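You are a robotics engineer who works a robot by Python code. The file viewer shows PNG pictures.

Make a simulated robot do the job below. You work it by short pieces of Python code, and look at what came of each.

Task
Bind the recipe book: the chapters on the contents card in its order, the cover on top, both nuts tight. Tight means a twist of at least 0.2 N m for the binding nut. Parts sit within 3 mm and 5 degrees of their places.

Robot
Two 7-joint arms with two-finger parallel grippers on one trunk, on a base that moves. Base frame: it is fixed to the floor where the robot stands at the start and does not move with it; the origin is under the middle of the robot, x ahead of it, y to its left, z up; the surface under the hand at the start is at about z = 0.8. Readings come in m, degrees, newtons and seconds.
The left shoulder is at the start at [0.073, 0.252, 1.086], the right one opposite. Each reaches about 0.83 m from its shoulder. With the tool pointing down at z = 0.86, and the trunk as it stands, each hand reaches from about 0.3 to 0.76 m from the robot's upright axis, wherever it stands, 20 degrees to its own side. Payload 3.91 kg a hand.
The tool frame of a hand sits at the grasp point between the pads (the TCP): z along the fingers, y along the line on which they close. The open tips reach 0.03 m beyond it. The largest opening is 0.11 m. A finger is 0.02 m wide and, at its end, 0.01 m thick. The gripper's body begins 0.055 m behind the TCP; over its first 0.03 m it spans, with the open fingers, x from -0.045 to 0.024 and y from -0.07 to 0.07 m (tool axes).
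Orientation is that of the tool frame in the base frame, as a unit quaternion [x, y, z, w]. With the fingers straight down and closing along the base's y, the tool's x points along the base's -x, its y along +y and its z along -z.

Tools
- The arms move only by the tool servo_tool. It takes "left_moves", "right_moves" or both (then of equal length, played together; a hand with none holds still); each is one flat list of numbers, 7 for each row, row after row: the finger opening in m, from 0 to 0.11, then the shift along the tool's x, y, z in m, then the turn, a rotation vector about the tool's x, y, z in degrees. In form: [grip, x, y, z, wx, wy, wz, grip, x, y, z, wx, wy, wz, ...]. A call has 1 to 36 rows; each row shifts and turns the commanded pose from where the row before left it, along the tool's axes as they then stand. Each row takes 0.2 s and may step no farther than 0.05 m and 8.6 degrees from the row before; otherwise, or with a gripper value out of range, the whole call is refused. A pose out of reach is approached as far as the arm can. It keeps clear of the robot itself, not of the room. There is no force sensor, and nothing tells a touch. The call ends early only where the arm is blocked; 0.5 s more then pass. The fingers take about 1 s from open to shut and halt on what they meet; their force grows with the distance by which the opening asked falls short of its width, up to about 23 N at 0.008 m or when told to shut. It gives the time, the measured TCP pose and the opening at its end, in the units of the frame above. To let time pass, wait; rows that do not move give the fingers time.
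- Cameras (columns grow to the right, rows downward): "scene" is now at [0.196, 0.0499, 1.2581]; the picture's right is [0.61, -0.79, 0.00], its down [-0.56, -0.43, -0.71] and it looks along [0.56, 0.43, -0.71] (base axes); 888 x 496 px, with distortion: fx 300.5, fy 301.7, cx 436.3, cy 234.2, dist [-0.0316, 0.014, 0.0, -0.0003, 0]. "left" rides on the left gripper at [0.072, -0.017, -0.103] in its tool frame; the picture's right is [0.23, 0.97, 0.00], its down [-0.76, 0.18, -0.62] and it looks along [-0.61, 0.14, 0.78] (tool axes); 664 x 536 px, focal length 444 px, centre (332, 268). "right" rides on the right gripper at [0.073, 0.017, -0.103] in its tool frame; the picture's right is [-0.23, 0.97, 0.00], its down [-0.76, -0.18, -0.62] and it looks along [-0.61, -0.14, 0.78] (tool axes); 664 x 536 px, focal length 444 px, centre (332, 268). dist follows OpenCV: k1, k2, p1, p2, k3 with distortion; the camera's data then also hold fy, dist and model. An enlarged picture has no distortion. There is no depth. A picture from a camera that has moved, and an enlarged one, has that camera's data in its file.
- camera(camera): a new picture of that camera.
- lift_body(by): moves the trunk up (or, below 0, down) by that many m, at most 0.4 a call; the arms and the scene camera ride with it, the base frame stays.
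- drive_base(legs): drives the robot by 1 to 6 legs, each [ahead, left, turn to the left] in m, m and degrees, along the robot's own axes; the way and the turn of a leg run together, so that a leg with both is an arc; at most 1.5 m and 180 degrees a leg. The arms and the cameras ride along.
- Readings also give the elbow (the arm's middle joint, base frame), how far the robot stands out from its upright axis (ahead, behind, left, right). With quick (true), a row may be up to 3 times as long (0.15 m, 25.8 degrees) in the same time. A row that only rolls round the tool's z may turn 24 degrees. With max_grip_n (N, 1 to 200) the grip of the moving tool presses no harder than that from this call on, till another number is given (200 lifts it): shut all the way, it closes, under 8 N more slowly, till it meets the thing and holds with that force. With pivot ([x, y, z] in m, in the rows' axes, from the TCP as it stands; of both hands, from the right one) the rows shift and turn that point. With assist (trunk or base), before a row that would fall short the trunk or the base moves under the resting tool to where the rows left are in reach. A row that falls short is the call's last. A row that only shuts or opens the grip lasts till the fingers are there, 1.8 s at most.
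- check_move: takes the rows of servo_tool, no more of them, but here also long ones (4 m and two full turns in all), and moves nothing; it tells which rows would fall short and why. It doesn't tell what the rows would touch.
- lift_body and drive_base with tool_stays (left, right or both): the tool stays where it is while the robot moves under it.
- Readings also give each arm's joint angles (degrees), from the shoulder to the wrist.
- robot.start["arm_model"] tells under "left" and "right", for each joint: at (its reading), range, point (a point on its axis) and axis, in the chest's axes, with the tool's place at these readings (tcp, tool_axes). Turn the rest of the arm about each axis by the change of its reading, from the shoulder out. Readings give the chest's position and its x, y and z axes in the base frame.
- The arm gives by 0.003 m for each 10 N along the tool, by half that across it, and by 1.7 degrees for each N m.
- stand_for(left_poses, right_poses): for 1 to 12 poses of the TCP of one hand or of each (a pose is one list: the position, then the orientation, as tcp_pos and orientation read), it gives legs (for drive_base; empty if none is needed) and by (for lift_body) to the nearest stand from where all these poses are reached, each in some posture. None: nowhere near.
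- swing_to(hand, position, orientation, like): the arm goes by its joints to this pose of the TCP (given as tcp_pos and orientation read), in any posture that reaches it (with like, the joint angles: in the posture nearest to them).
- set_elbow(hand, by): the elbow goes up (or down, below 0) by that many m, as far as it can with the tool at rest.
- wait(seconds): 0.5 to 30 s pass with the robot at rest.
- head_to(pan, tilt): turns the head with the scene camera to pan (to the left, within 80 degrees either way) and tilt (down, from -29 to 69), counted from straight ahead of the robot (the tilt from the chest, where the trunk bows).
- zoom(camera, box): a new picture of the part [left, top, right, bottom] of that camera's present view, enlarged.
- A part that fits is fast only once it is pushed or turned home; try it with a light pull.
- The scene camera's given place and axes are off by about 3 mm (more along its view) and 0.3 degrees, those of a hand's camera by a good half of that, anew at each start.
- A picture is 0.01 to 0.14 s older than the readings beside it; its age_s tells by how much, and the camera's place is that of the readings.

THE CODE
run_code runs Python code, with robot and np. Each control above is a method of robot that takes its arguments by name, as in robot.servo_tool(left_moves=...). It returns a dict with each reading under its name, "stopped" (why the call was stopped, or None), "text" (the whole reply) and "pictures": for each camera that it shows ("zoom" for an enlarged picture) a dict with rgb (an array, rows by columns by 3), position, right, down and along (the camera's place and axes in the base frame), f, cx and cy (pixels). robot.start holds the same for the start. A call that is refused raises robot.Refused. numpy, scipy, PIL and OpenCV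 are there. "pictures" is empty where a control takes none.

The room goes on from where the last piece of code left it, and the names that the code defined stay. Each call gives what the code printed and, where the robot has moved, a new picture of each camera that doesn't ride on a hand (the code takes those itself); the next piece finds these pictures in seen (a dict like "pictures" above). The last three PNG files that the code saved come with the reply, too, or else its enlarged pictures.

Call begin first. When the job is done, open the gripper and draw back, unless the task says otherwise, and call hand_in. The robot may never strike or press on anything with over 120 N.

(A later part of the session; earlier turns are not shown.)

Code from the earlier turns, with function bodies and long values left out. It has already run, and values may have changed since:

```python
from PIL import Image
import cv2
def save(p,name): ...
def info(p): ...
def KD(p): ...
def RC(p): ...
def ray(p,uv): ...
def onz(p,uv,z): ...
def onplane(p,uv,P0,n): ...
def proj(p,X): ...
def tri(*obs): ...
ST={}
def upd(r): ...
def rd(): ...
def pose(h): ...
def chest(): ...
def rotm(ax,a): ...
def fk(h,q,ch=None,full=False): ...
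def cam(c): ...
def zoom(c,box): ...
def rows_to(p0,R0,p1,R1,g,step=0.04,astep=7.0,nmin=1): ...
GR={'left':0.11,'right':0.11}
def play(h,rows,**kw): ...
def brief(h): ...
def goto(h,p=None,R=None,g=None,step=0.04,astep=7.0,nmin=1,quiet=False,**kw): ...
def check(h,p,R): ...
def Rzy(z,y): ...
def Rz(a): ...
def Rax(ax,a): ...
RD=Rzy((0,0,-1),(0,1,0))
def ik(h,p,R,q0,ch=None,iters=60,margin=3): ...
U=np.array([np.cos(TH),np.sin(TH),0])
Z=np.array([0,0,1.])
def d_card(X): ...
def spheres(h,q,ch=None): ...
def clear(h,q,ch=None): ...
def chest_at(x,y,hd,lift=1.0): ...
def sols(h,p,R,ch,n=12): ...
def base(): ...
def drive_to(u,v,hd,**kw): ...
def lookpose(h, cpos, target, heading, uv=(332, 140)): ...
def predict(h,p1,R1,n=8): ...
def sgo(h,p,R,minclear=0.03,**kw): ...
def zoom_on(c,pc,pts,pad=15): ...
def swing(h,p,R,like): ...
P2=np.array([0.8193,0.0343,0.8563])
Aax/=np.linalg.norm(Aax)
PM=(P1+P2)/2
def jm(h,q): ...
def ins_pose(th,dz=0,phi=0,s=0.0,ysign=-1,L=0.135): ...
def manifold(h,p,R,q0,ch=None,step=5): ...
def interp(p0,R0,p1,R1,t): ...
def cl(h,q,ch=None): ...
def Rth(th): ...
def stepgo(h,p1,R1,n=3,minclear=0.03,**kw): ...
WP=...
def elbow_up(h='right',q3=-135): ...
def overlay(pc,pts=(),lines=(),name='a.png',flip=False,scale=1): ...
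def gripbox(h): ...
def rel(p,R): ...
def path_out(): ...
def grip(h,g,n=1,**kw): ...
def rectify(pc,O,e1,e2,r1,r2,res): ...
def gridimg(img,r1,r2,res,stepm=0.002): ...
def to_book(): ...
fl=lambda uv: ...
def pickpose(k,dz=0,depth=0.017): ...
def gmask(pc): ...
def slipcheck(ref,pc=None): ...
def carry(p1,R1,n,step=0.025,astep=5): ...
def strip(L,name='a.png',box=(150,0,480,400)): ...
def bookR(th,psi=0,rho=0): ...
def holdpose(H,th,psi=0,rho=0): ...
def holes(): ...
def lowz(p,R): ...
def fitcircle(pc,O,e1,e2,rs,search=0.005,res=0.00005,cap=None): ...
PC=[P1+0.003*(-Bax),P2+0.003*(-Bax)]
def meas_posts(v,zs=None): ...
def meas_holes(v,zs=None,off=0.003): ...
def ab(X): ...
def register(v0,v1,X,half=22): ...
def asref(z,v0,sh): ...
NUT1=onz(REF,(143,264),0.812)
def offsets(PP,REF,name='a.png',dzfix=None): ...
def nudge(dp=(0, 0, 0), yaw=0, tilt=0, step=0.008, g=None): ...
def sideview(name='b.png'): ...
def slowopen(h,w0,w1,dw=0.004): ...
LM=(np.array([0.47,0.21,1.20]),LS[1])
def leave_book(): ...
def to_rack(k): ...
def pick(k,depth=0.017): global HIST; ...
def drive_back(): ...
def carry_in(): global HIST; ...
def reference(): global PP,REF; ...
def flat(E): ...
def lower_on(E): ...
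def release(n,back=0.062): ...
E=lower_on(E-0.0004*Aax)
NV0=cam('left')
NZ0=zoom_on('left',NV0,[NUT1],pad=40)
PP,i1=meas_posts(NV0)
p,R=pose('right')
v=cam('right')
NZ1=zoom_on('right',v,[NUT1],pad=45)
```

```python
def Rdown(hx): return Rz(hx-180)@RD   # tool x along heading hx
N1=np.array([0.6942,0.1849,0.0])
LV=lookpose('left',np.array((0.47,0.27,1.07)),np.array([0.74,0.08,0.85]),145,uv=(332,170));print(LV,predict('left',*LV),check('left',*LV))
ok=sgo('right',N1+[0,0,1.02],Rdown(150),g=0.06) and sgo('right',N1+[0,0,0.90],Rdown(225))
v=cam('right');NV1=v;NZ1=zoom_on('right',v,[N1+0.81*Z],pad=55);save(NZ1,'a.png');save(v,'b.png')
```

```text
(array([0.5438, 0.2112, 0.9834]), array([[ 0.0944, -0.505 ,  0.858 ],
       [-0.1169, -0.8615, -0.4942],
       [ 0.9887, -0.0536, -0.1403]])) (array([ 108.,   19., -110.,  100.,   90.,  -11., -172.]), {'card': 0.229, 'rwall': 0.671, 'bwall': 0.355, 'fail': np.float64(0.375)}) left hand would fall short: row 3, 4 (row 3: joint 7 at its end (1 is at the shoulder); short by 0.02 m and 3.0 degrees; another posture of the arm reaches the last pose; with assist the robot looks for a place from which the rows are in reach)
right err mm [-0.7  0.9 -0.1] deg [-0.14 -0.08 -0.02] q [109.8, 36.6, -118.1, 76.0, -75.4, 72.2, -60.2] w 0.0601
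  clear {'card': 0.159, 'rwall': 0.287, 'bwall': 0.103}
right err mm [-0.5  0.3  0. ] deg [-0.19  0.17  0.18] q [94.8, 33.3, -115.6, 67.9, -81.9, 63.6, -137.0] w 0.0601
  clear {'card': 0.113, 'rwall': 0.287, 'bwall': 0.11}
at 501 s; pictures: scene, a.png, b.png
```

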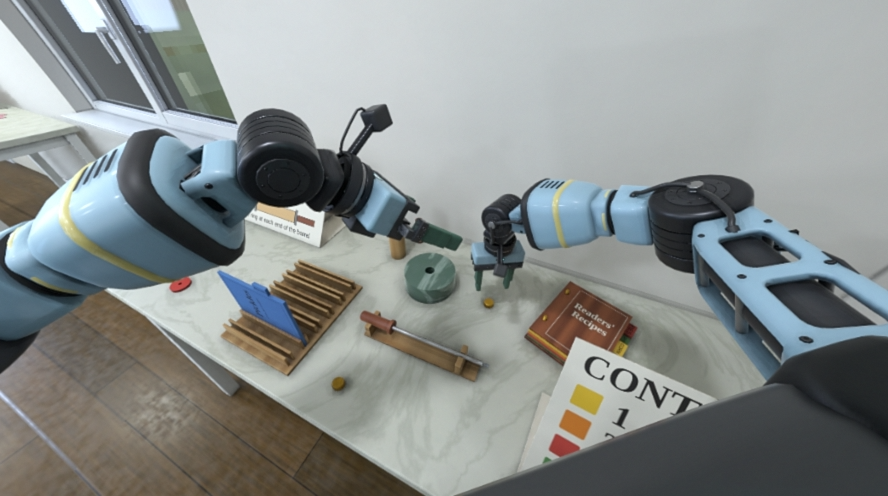

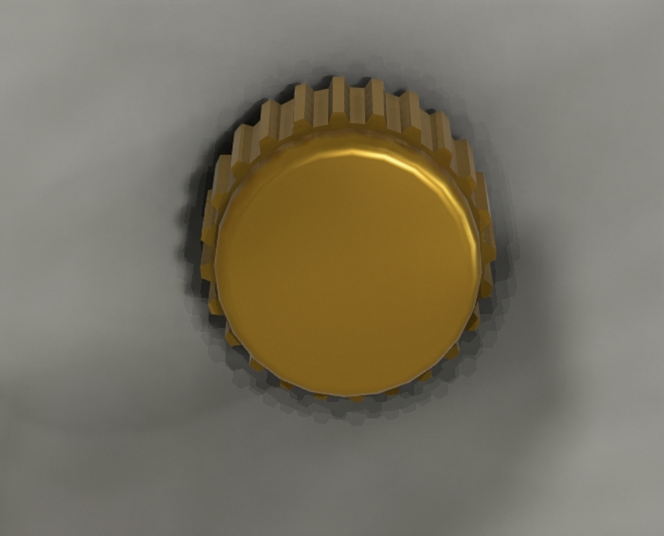

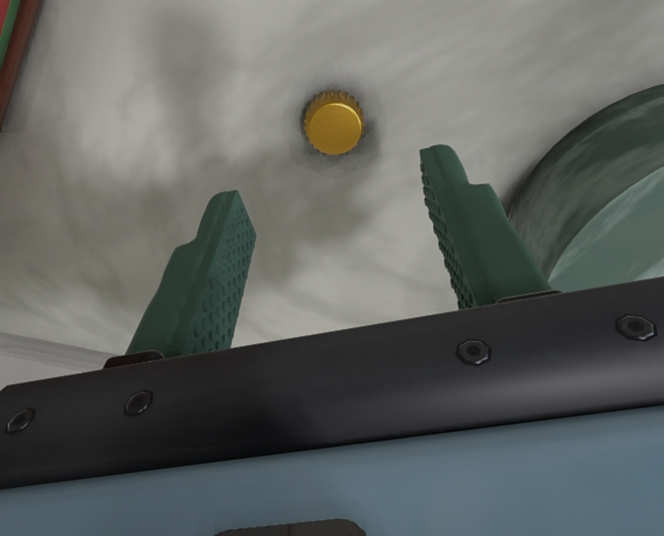

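```python
def lookroll(h,cpos,target,heading,roll,uv=(332,170)):
    p,R=lookpose(h,np.array(cpos),np.array(target),heading,uv)
    D=Rax(np.array(target)-np.array(cpos),roll);return np.array(cpos)+D@(p-np.array(cpos)),D@R
for roll in(-60,-90):
    LV=lookroll('left',(0.44,0.27,1.02),(0.74,0.10,0.84),150,roll);print(LV[0],LV[1][:,2],predict('left',*LV),check('left',*LV)[:100])
LV=lookroll('left',(0.44,0.27,1.02),(0.74,0.10,0.84),150,-90)
if sgo('left',*LV):
    v=cam('left');save(v,'b.png');NZ2=zoom_on('left',v,[N1+0.81*Z],pad=45);save(NZ2,'a.png')
```

```text
[0.5256 0.1985 0.9569] [ 0.9544 -0.0621 -0.2921] (array([  44.,   10.,  -64.,   91.,   25.,  -26., -120.]), {'card': 0.163, 'rwall': 0.672, 'bwall': 0.373}) every row is in reach
[0.53   0.1962 0.9664] [ 0.8699  0.0018 -0.4932] (array([ 49.,   7., -65.,  93.,  23., -45., -87.]), {'card': 0.167, 'rwall': 0.672, 'bwall': 0.347}) every row is in reach
left err mm [-0.6 -2.   1.5] deg [-0.35  0.05 -0.1 ] q [48.7, 7.0, -64.3, 93.4, 24.0, -45.3, -87.7] w 0.1101
  clear {'card': 0.168, 'rwall': 0.672, 'bwall': 0.348}
at 505 s; pictures: scene, b.png, a.png
```

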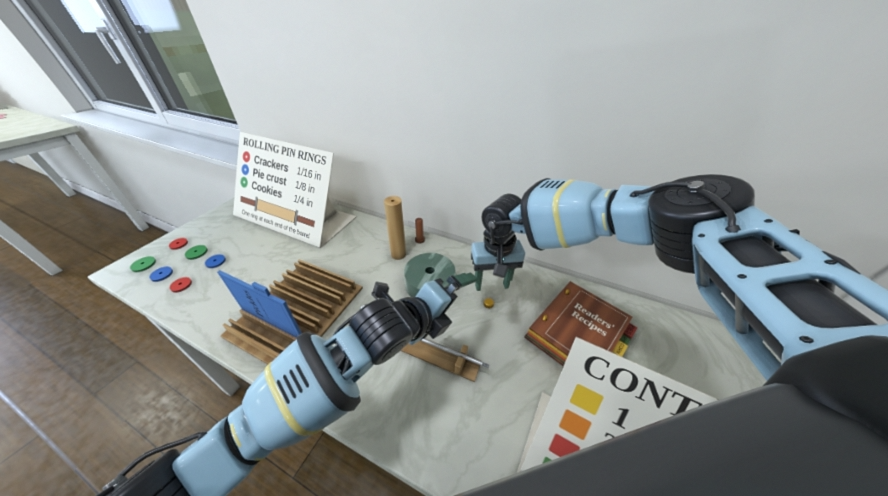

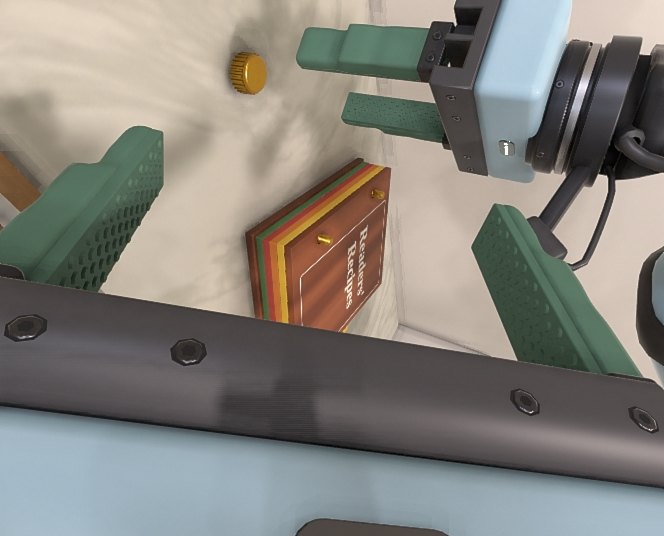

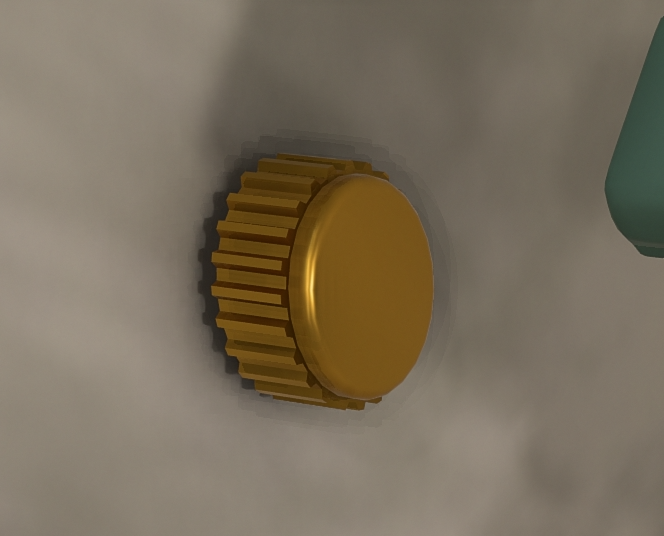

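```python
brief('left')
X,e=tri((NZ0,(345,268)),(NZ1,(348,272)),(NZ2,(367,287)));print(X,e)
def circ(c,r,z): 
    t=np.linspace(0,2*np.pi,49);return np.c_[c[0]+r*np.cos(t),c[1]+r*np.sin(t),0*t+z]
for nm,pc,uv in(('a',NZ0,(345,268)),('b',NZ1,(348,272)),('c',NZ2,(367,287))):
    c=onz(pc,uv,X[2]);print(c)
    overlay(pc,[c],[circ(c,0.0135,c[2]-0.001),circ(c,0.015,c[2]-0.003),circ(c,0.015,c[2]-0.015)],nm+'.png')
```

```text
left p [0.5294 0.1942 0.9679] z [ 0.8694 -0.0027 -0.4941] y [ 0.4752 -0.2692  0.8377] w 0.1101 q [48.7, 7.0, -64.3, 93.4, 24.0, -45.3, -87.7] elb [0.0648, 0.2458, 1.0089]
[0.6931 0.1839 0.8153] [array([-5.1,  9.4]), array([-14.9,   5.3]), array([-0.8, -1.9])]
[0.6942 0.1833 0.8153]
[0.692  0.1848 0.8153]
[0.6932 0.1837 0.8153]
at 505 s; pictures: a.png, b.png, c.png
```

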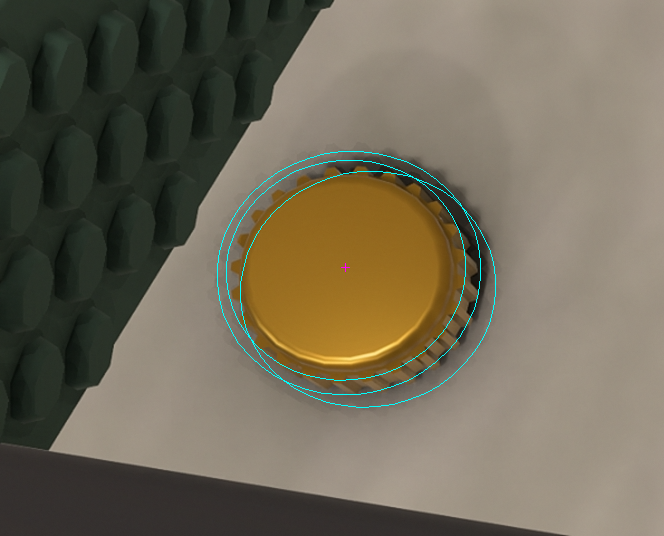

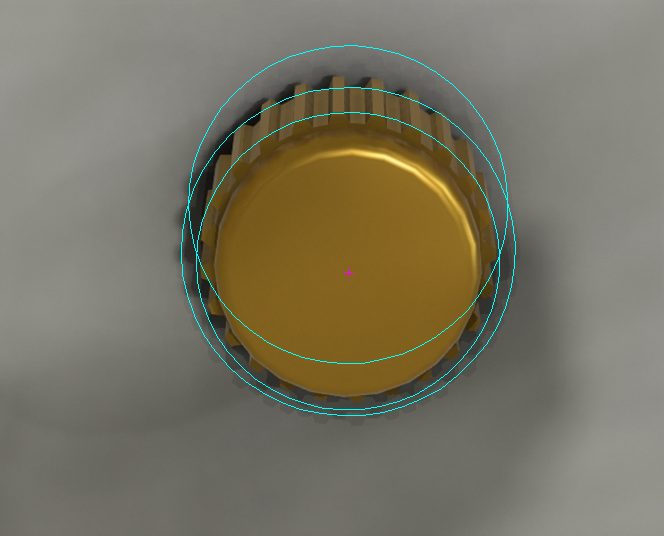

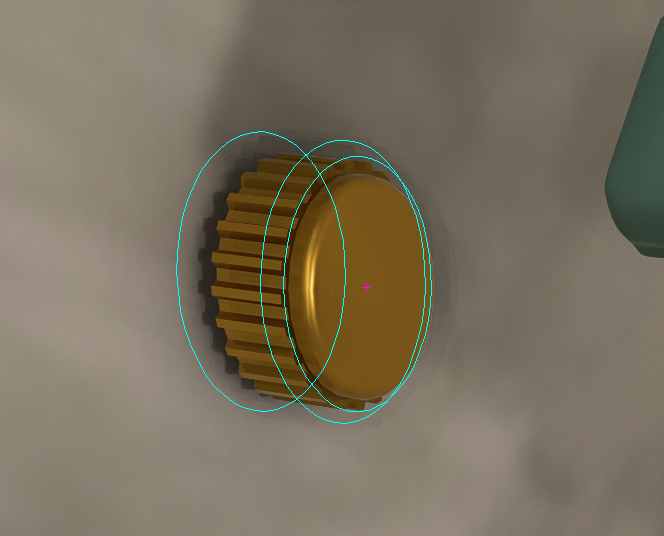

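```python
N1=np.array([0.6926,0.1844,0.0])
goto('right',N1+[0,0,0.86],Rdown(225),g=0.045,step=0.02)
goto('right',N1+[0,0,0.8345],Rdown(225),step=0.008)
def tips(h='right'):
    p,R=pose(h);w=ST[h+'_width']/2
    return [[p+R@[x,s*w,z] for x,z in[(-0.01,0.0),(-0.01,0.03),(0.01,0.03),(0.01,0.0)]] for s in(-1,1)]
v=cam('left');z=zoom_on('left',v,[N1+0.81*Z],pad=60);overlay(z,[],tips(),'a.png')
v=cam('right');z=zoom_on('right',v,[N1+0.81*Z],pad=100);p,R=pose('right');overlay(z,[p+R@[0,0,p[2]-0.8145]],tips()+[circ(p,0.012,0.8135)],'b.png')
```

```text
right err mm [ 0.9  0.7 -1.4] deg [0.36 0.03 0.03] q [90.1, 31.6, -115.5, 64.0, -83.0, 59.7, -138.0] w 0.045
right err mm [-0.3  0.7  1.2] deg [ 0.09 -0.21  0.03] q [87.3, 29.7, -115.5, 60.5, -83.3, 58.3, -139.0] w 0.045
at 507 s; pictures: scene, a.png, b.png
```

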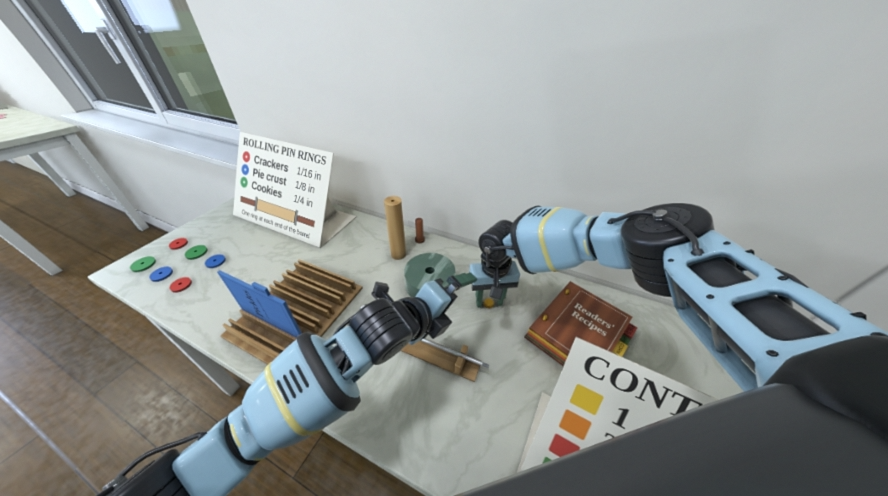

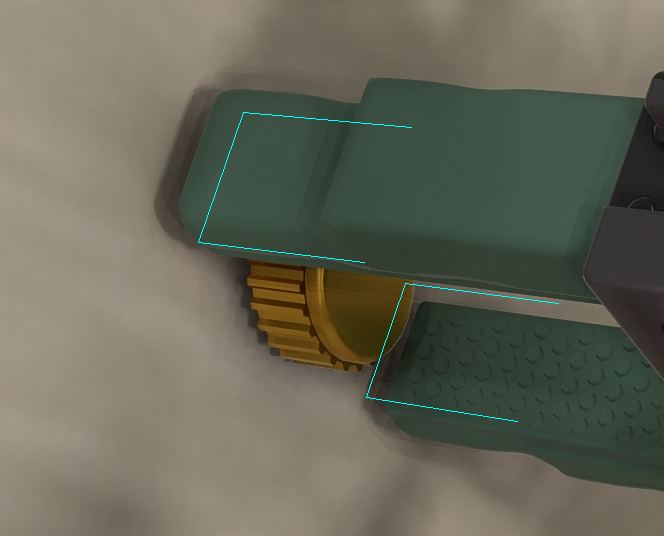

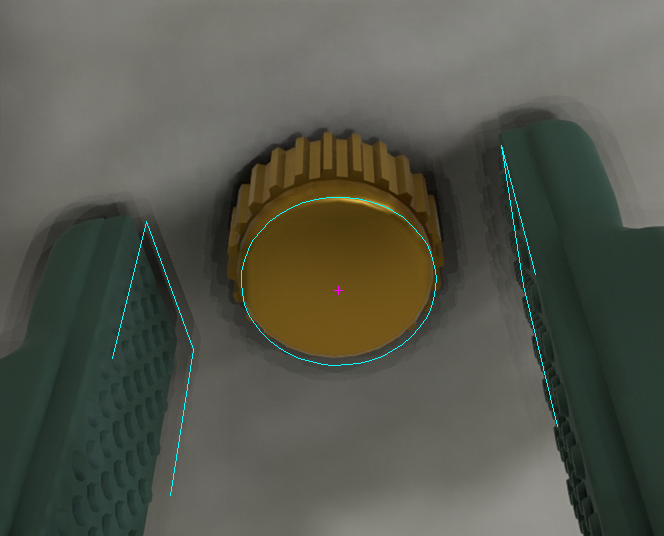

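```python
p,R=pose('right')
goto('right',p-0.0022*Z,R)
grip('right',0.0,2,max_grip_n=200);brief('right');ZG=pose('right')[0][2]
v=cam('right');NG0=zoom('right',[232,120,432,281]);
p,R=pose('right')
goto('right',p+0.06*Z,R,step=0.015)
NG1=zoom('right',[232,120,432,281])
Image.fromarray(np.hstack([NG0['rgb'],NG1['rgb']])).save('a.png')
v=cam('left');p,R=pose('right');z=zoom_on('left',v,[p-0.025*Z],pad=50);save(z,'b.png')
```

```text
right err mm [ 1.1 -1.3 -1. ] deg [-0.45  0.19 -0.11] q [86.8, 29.3, -115.2, 59.3, -82.8, 58.6, -139.8] w 0.045
width 0.0251
right p [0.6921 0.1839 0.8336] z [ 0.0015 -0.0037 -1.    ] y [-0.7061  0.7081 -0.0037] w 0.0251 q [86.8, 29.4, -115.2, 59.5, -82.8, 58.6, -139.7] elb [0.6416, -0.0743, 1.1809]
right err mm [ 0.1 -1.4  0.7] deg [ 0.06  0.15 -0.  ] q [94.9, 33.3, -116.6, 68.3, -81.7, 62.6, -136.4] w 0.0251
at 510 s; pictures: scene, a.png, b.png
```

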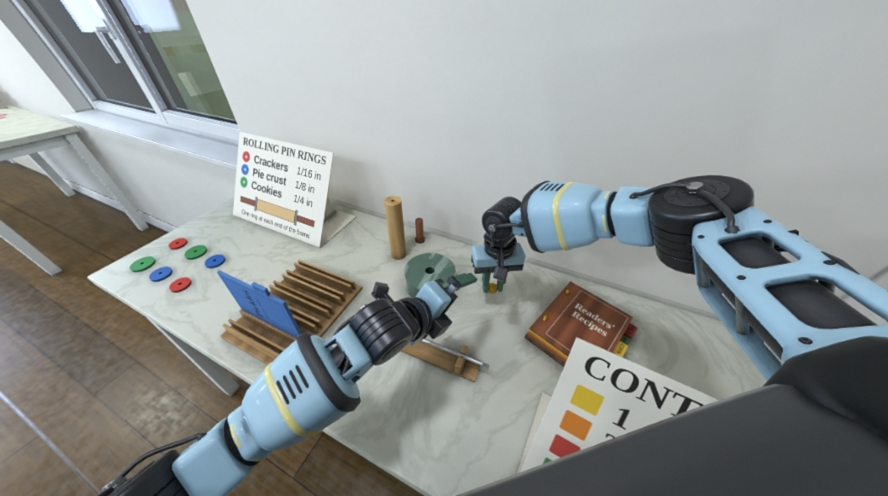

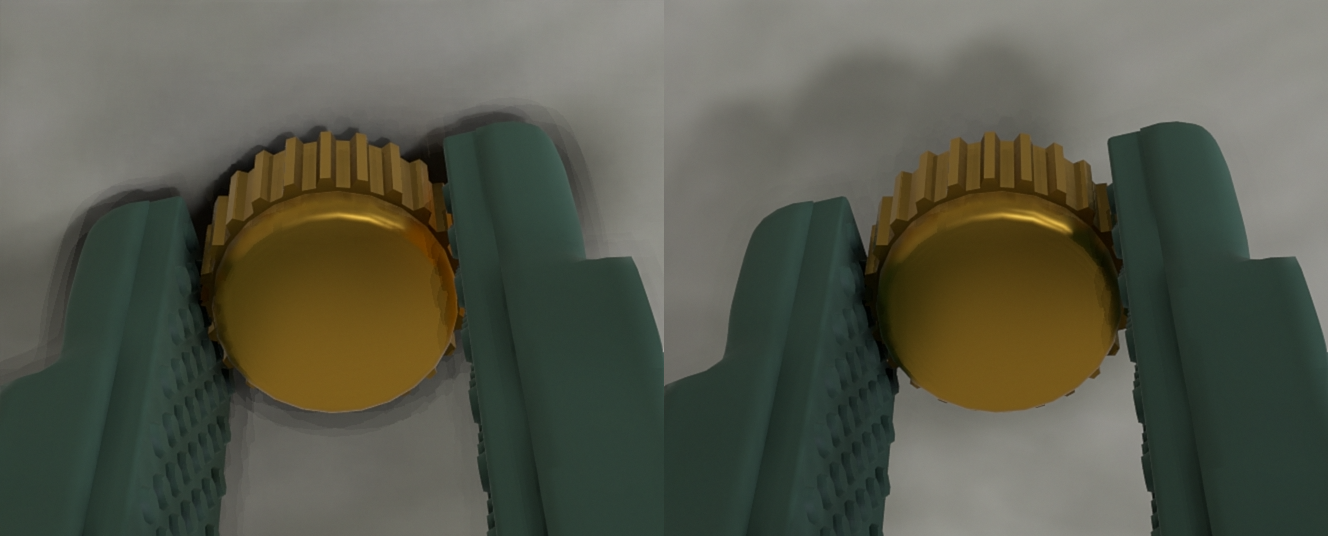

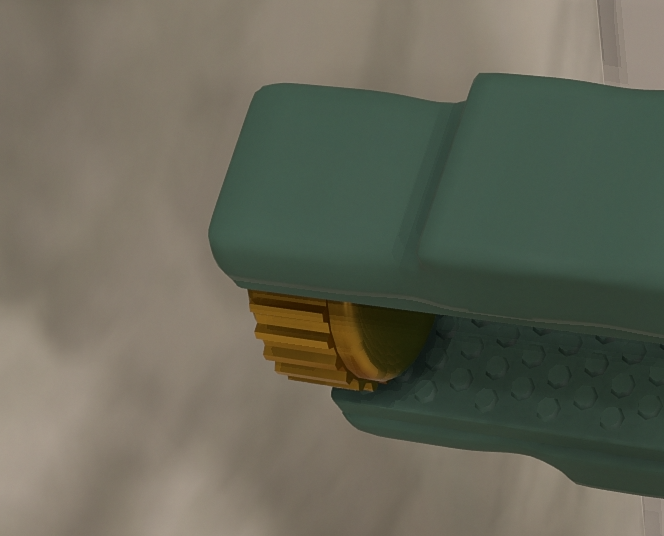

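```python
NB=ZG-0.8005   # TCP above the nut's underside
print(NB)
ok=sgo('right',N1+[0,0,0.94],Rdown(225),quiet=True) and sgo('right',[P2[0],P2[1],0.935],Rdown(222),minclear=-0.02)
def nut_in_tool(name=None):
    v=cam('right');p,R=pose('right');z=zoom('right',[232,120,432,281])
    X,r,im=fitcircle(z,p+R@[0,0,NB-0.0125],R[:,1],-R[:,0],[0.0118,0.012,0.0122],0.003,res=0.0001)
    return R.T@(X-p),im
def post_in_tool(P):
    v=cam('right');p,R=pose('right');z=zoom_on('right',v,[P],pad=42)
    X,r,im=fitcircle(z,np.array([P[0],P[1],0.857]),R[:,1],-R[:,0],[0.0029,0.003,0.0031],0.005)
    return R.T@(X-p),X,im
nt,im1=nut_in_tool();pt,X,im2=post_in_tool(P2)
print('nut',nt*1000,'post',pt*1000,X)
Image.fromarray(np.hstack([im1,im2])).save('a.png');save(cam('right'),'b.png');save(cam('left'),'c.png')
```

```text
0.03310000000000002
  clear {'card': 0.129, 'rwall': 0.288, 'bwall': 0.112}
right err mm [-0.2 -3.   0. ] deg [ 0.21  0.08 -0.06] q [101.4, 56.9, -118.7, 73.6, -80.3, 65.0, -152.9] w 0.0251
  clear {'card': 0.13, 'rwall': 0.213, 'bwall': 0.03}
nut [-2.15 -0.75 20.6 ] post [-2.5923  1.5815 78.0103] [0.8199 0.0345 0.857 ]
at 512 s; pictures: scene, a.png, b.png, c.png
```

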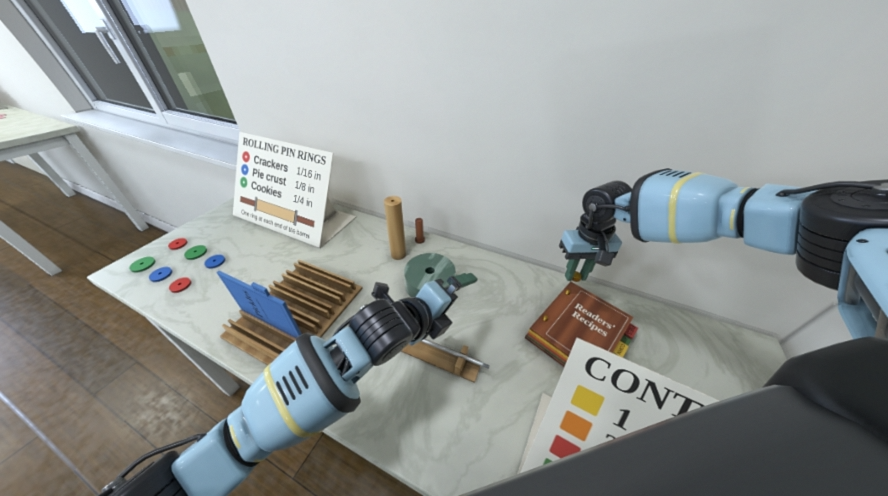

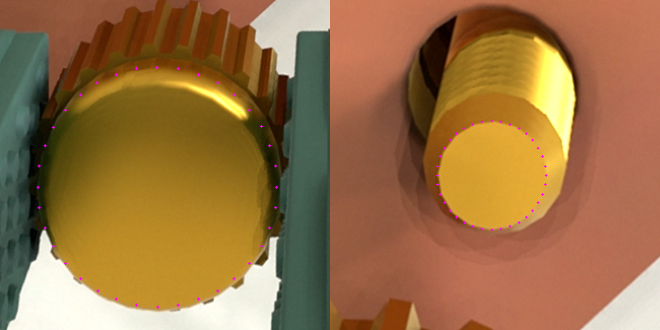

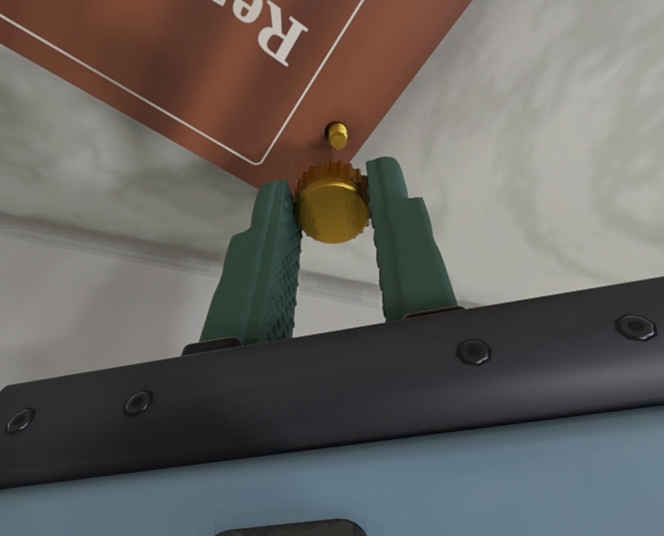

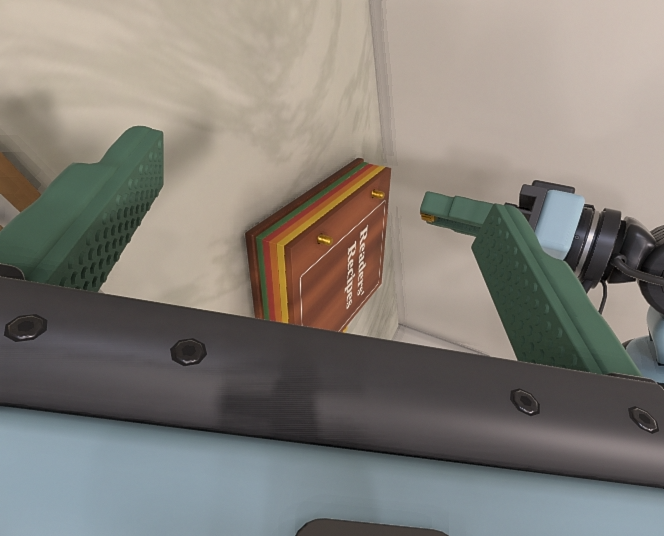

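```python
p,R=pose('right')
d=R@np.array([pt[0]-nt[0],pt[1]-nt[1],0])
goto('right',np.array([p[0]+d[0],p[1]+d[1],0.857+NB+0.012]),Rdown(222),step=0.012)
def sidecheck(P,h=0.045):
    v=cam('left');z=zoom_on('left',v,[np.array([P[0],P[1],0.862])],pad=42)
    o=np.array(z['position']);e=np.cross(Z,P-o);e/=np.linalg.norm(e)
    O=np.array([P[0],P[1],0.857])
    im=rectify(z,O,-e,-Z,(-0.025,0.025),(-h,0.02),0.0001)
    return gridimg(np.clip(255*(im/255.)**0.75,0,255).astype(np.uint8),(-0.025,0.025),(-h,0.02),0.0001,0.005)
s1=sidecheck(P2)
p,R=pose('right')
goto('right',p,Rdown(150),astep=8)
s2=sidecheck(P2)
Image.fromarray(np.hstack([s1,s2])).save('a.png');brief('right')
```

```text
right err mm [ 0.1  1.3 -0.2] deg [0.11 0.04 0.09] q [96.9, 54.8, -118.4, 70.6, -80.2, 61.6, -153.5] w 0.0251
right err mm [ 0.4  0.4 -0.3] deg [-0.31 -0.27 -0.02] q [96.9, 53.6, -120.3, 69.5, -79.1, 60.7, -81.8] w 0.0251
right p [0.8184 0.035  0.9016] z [ 0.0048 -0.0054 -1.    ] y [ 0.5003  0.8659 -0.0023] w 0.0251 q [96.9, 53.6, -120.3, 69.5, -79.1, 60.7, -81.8] elb [0.6937, -0.2049, 1.2352]
at 516 s; pictures: scene, a.png
```

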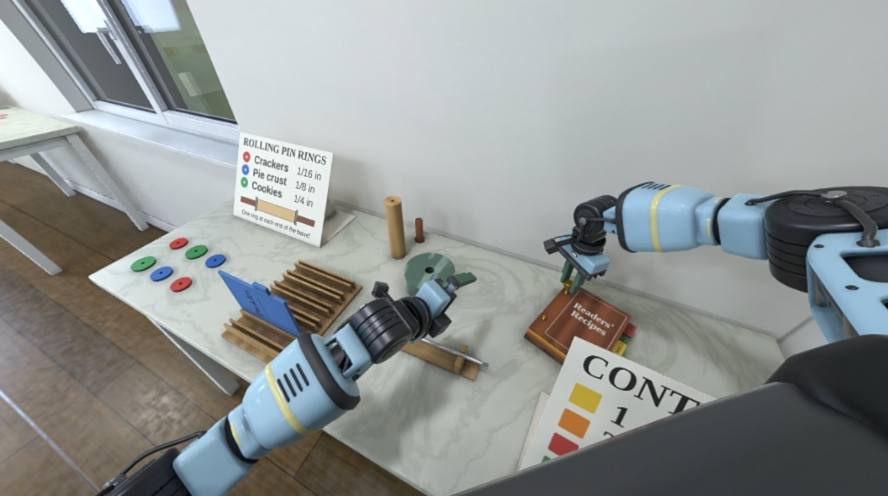

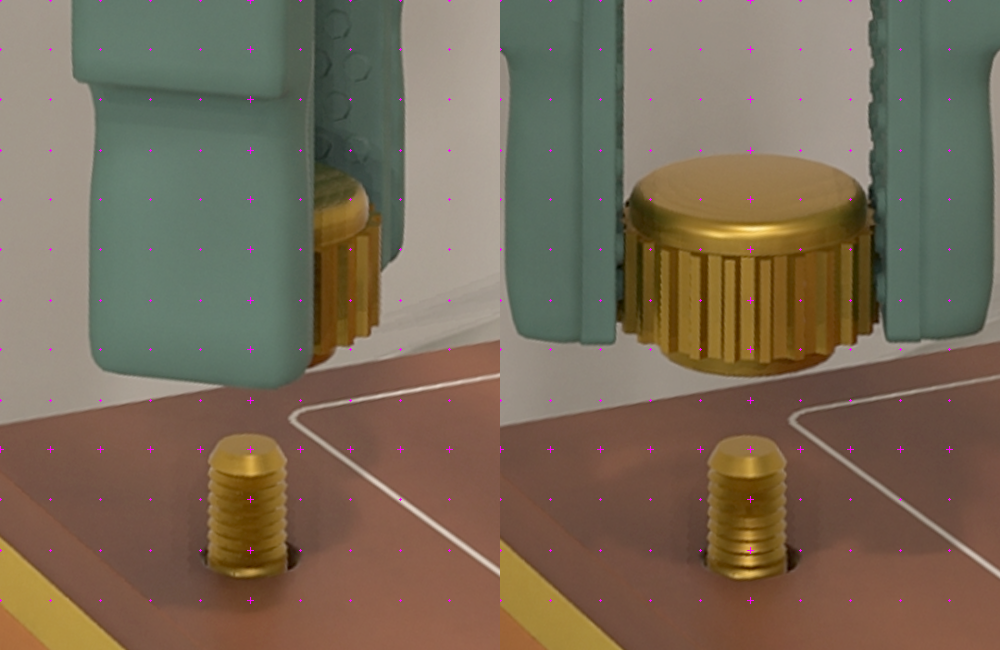

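```python
def headcheck(P,h=0.045):
    v=cam('scene');z=zoom_on('scene',v,[np.array([P[0],P[1],0.862])],pad=35)
    o=np.array(z['position']);e=np.cross(Z,P-o);e/=np.linalg.norm(e)
    O=np.array([P[0],P[1],0.857]);print('head view heading',np.degrees(np.arctan2((P-o)[1],(P-o)[0])))
    im=rectify(z,O,-e,-Z,(-0.025,0.025),(-h,0.02),0.0001)
    return gridimg(np.clip(255*(im/255.)**0.75,0,255).astype(np.uint8),(-0.025,0.025),(-h,0.02),0.0001,0.005)
upd(robot.head_to(pan=-30,tilt=35))
p,R=pose('right')
goto('right',p,Rdown(180),astep=8)
Image.fromarray(np.hstack([headcheck(P2),sidecheck(P2)])).save('a.png')
```

```text
right err mm [-0.5  0.2  0.2] deg [0.11 0.34 0.11] q [97.1, 54.1, -119.6, 70.0, -79.0, 61.1, -112.1] w 0.0251
head view heading 7.80904761996201
at 518 s; pictures: scene, a.png
```

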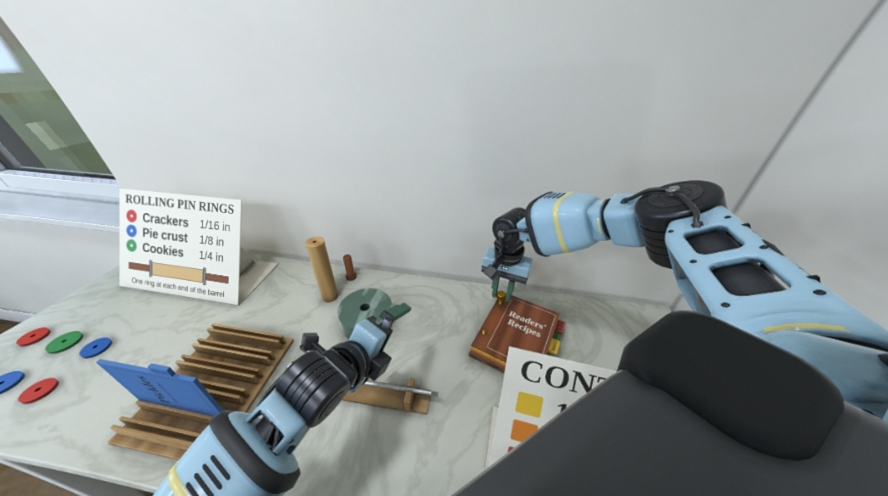

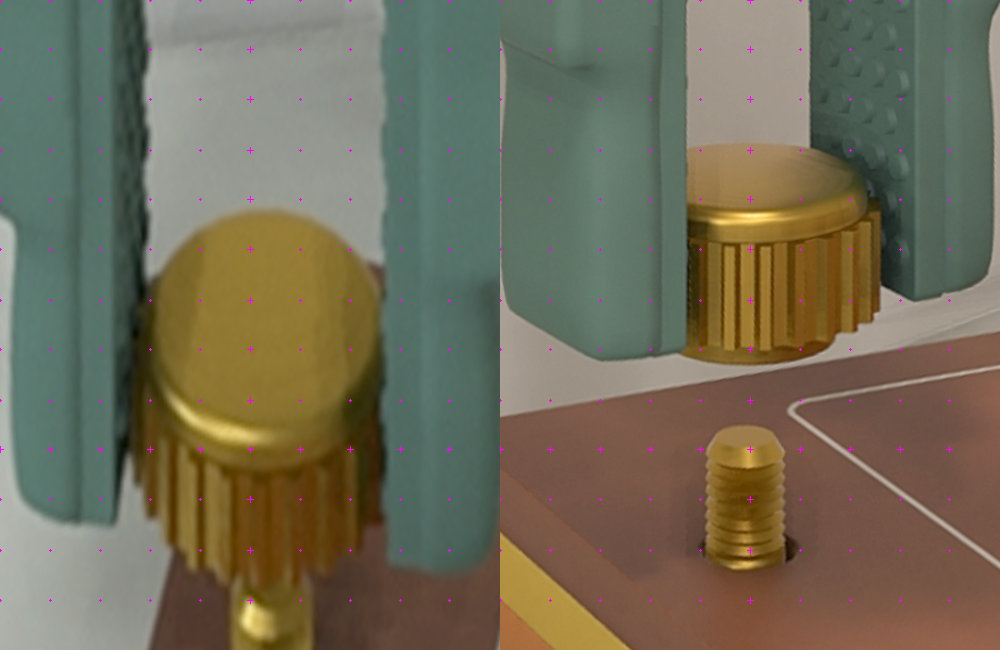

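```python
def shift(d,roll=0,g=None,n=1,**kw):
    p,R=pose('right')
    if g is not None: GR['right']=g
    t=R.T@np.array(d,float)/n
    rows=[]
    for i in range(n):
        rows.append([GR['right'],*t,0,0,roll/n]);t=Rz(-roll/n)@t
    return play('right',rows,**kw)
ims=[]
for d in([0.0009,-0.0002,-0.008],[0,0,-0.004],[0,0,-0.003],[0,0,-0.003]):
    shift(d,n=3);p,R=pose('right');print(p,'nut bottom over post top mm',round((p[2]-NB-0.857)*1000,1),ST['right_width'])
    ims.append(sidecheck(P2,0.03))
Image.fromarray(np.vstack([np.hstack(ims[:2]),np.hstack(ims[2:])])).save('a.png')
```

```text
[0.8187 0.0351 0.8927] nut bottom over post top mm 2.6 0.0251
[0.8189 0.0353 0.8889] nut bottom over post top mm -1.2 0.0251
[0.8173 0.0357 0.8879] nut bottom over post top mm -2.2 0.0251
[0.8183 0.0357 0.8843] nut bottom over post top mm -5.8 0.0251
at 522 s; pictures: scene, a.png
```

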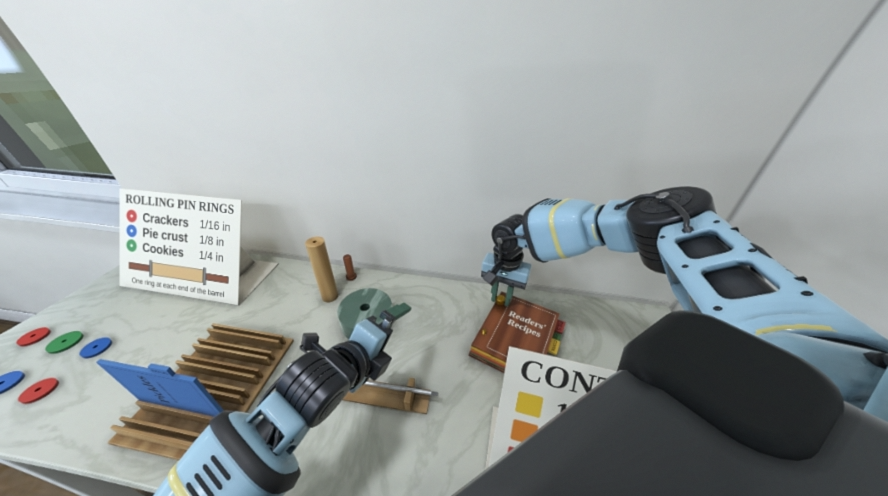

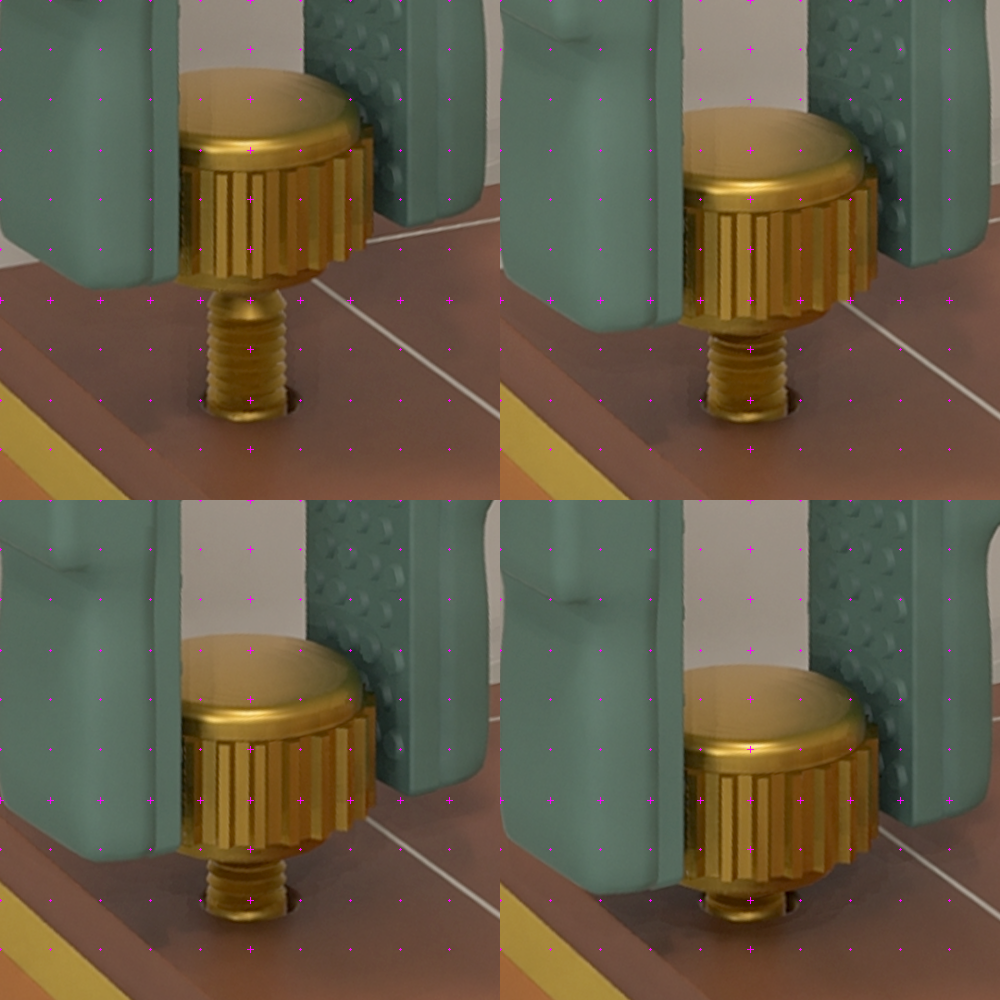

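```python
ims=[]
for i in range(2):
    shift([0,0,-0.0015],n=2);p,R=pose('right');print(p,'nut bottom over post top mm',round((p[2]-NB-0.857)*1000,1),ST['right_width'])
    ims.append(sidecheck(P2,0.03))
Image.fromarray(np.hstack(ims)).save('a.png')
```

```text
[0.8181 0.0357 0.8843] nut bottom over post top mm -5.8 0.0251
[0.8181 0.0357 0.8842] nut bottom over post top mm -5.9 0.0251
at 523 s; pictures: scene, a.png
```

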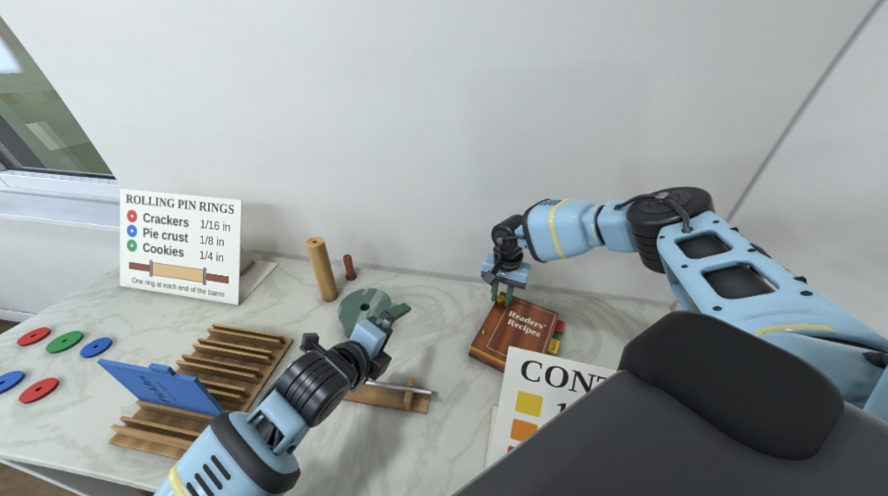

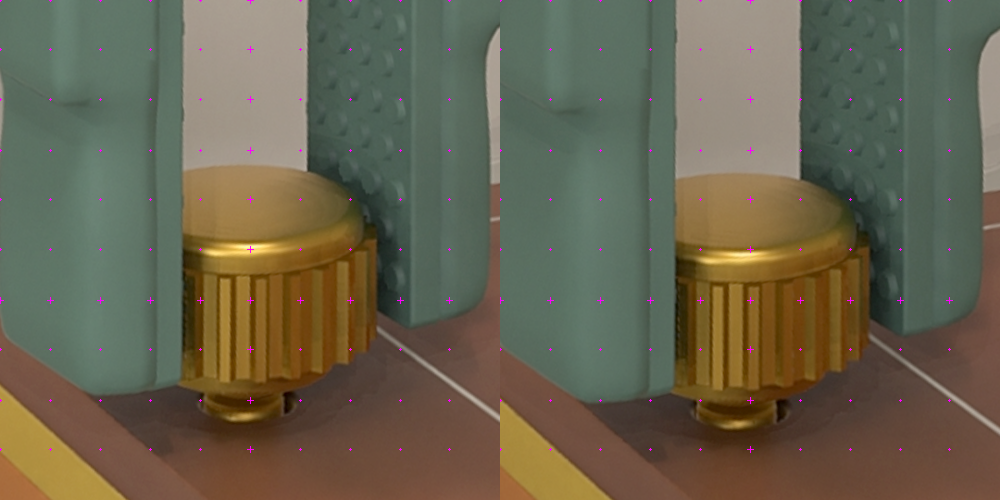

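```python
def heading():
    p,R=pose('right');return np.degrees(np.arctan2(R[1,0],R[0,0]))%360
BREF=cam('left')
def bookshift(v=None):
    v=v or cam('left');out=[]
    for uv,half in(((262,238),22),((348,285),22),((250,74),0)):
        if not half: continue
        f=lambda q:cv2.GaussianBlur(cv2.cvtColor(q['rgb'],cv2.COLOR_RGB2GRAY).astype(np.float32),(0,0),1.0)[uv[1]-half:uv[1]+half,uv[0]-half:uv[0]+half]
        M=np.eye(2,3,dtype=np.float32)
        try: cc,M=cv2.findTransformECC(f(BREF),f(v),M,cv2.MOTION_TRANSLATION,(3,100,1e-6),None,1);out.append(np.round(M[:,2],1))
        except Exception as e: out.append(None)
    return out
def nutpic(): return cv2.resize(zoom('right',[262,130,402,243])['rgb'],(440,355))
def turn(deg,dz=0,per=8):
    n=int(np.ceil(abs(deg)/per));r=shift([0,0,dz],roll=deg,n=n)
    p,R=pose('right');print('hd',round(heading(),1),'p',p,'w',ST['right_width'],'book',bookshift(),r['stopped'])
    return r
A1=[nutpic()];A2=[]
for i in range(3):
    turn(40);A1.append(nutpic());A2.append(sidecheck(P2,0.03))
Image.fromarray(np.hstack(A1)).save('a.png');Image.fromarray(np.hstack(A2)).save('b.png')
```

```text
hd 140.2 p [0.8183 0.036  0.8841] w 0.0251 book [array([0.2, 0.7], dtype=float32), array([0.2, 0.6], dtype=float32)] None
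hd 100.1 p [0.8186 0.0362 0.884 ] w 0.0251 book [array([-0.3,  0.6], dtype=float32), array([-0.3,  0.4], dtype=float32)] None
hd 60.4 p [0.8193 0.0361 0.8838] w 0.0251 book [array([-0.1,  0.7], dtype=float32), array([-0.1,  0.5], dtype=float32)] None
at 527 s; pictures: scene, a.png, b.png
```

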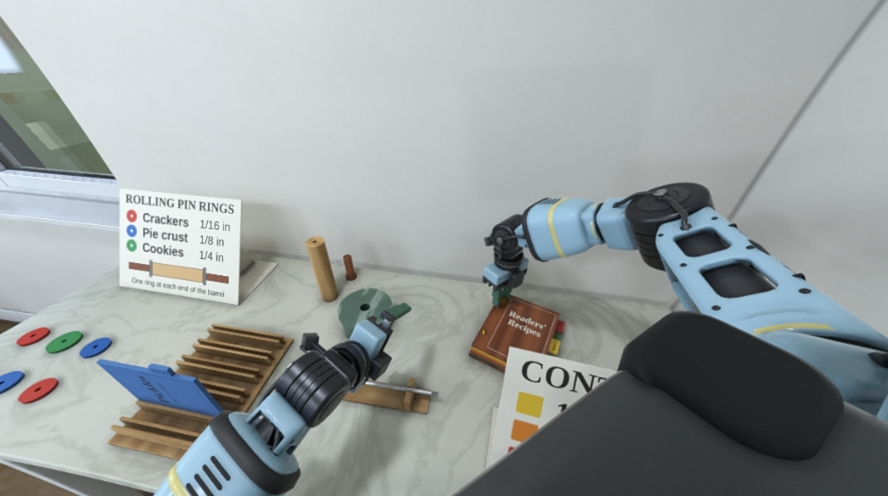

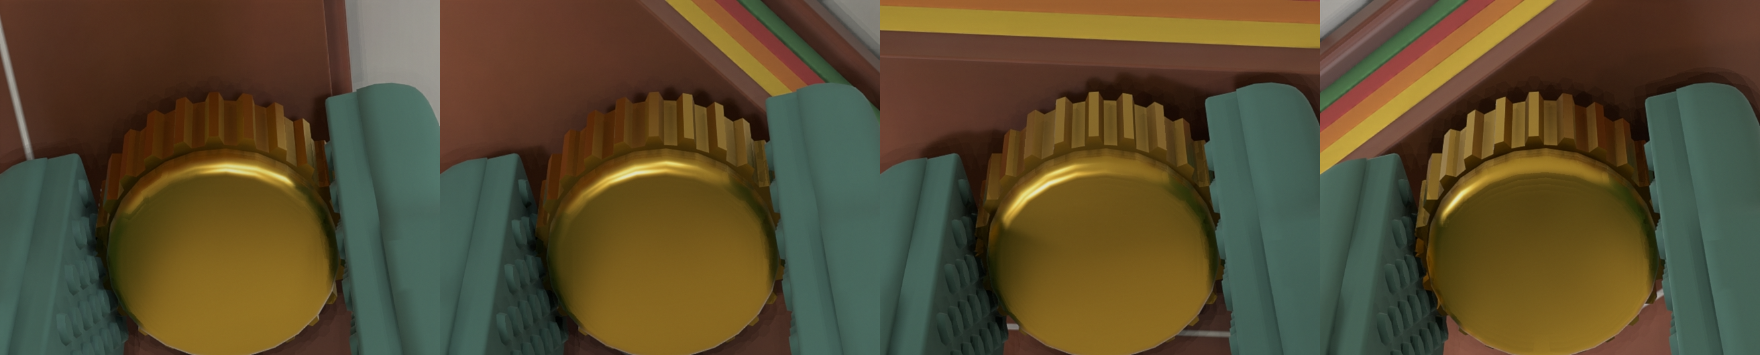

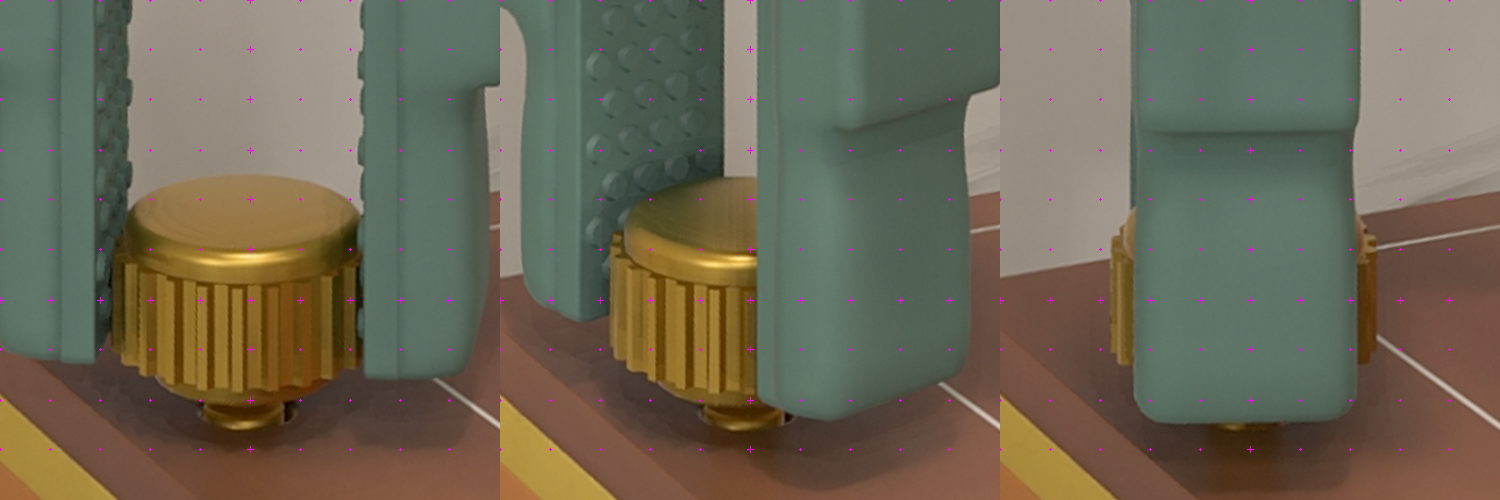

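```python
shift([0,0,0.0022],n=2);print(pose('right')[0])
TOT=120
def regrip(back,z=None):
    grip('right',0.040)
    p,R=pose('right')
    shift([0,0,0 if z is None else z],roll=-back,n=int(np.ceil(back/20)))
    grip('right',0.0)
def stroke(deg=160,pieces=2):
    global TOT
    for i in range(pieces):
        turn(deg/pieces,dz=-0.00125*deg/pieces/360);TOT+=deg/pieces
        A1.append(nutpic())
        if i==0: A2.append(sidecheck(CUR,0.03))
CUR=P2;A1=[];A2=[]
for k in range(2):
    regrip(160);A1.append(nutpic());stroke()
def show():
    L=[cv2.resize(a,(330,266)) for a in A1]
    while len(L)%3: L.append(L[0]*0)
    Image.fromarray(np.vstack([np.hstack(L[i:i+3]) for i in range(0,len(L),3)])).save('a.png')
    if A2: Image.fromarray(np.hstack(A2)).save('b.png')
show();print(TOT);brief('right')
```

```text
[0.8193 0.0361 0.8838]
width 0.0398
width 0.0247
hd 139.9 p [0.8183 0.0355 0.8837] w 0.0247 book [array([0.7, 0.7], dtype=float32), array([0.4, 0.8], dtype=float32)] None
hd 60.1 p [0.8187 0.0342 0.8842] w 0.0247 book [array([-0. ,  0.9], dtype=float32), array([-0. ,  0.8], dtype=float32)] None
width 0.0398
width 0.0249
hd 140.2 p [0.8186 0.0338 0.8844] w 0.0248 book [array([-0.1,  0.7], dtype=float32), array([-0.1,  0.7], dtype=float32)] None
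hd 60.1 p [0.8185 0.0339 0.8841] w 0.0248 book [array([0.1, 0.8], dtype=float32), array([0. , 0.7], dtype=float32)] None
440.0
right p [0.8185 0.0339 0.8841] z [ 0.0055 -0.0015 -1.    ] y [ 0.8669 -0.4985  0.0055] w 0.0248 q [95.4, 52.6, -121.2, 67.8, -78.2, 58.3, 7.3] elb [0.6884, -0.1997, 1.2274]
at 543 s; pictures: scene, a.png, b.png
```

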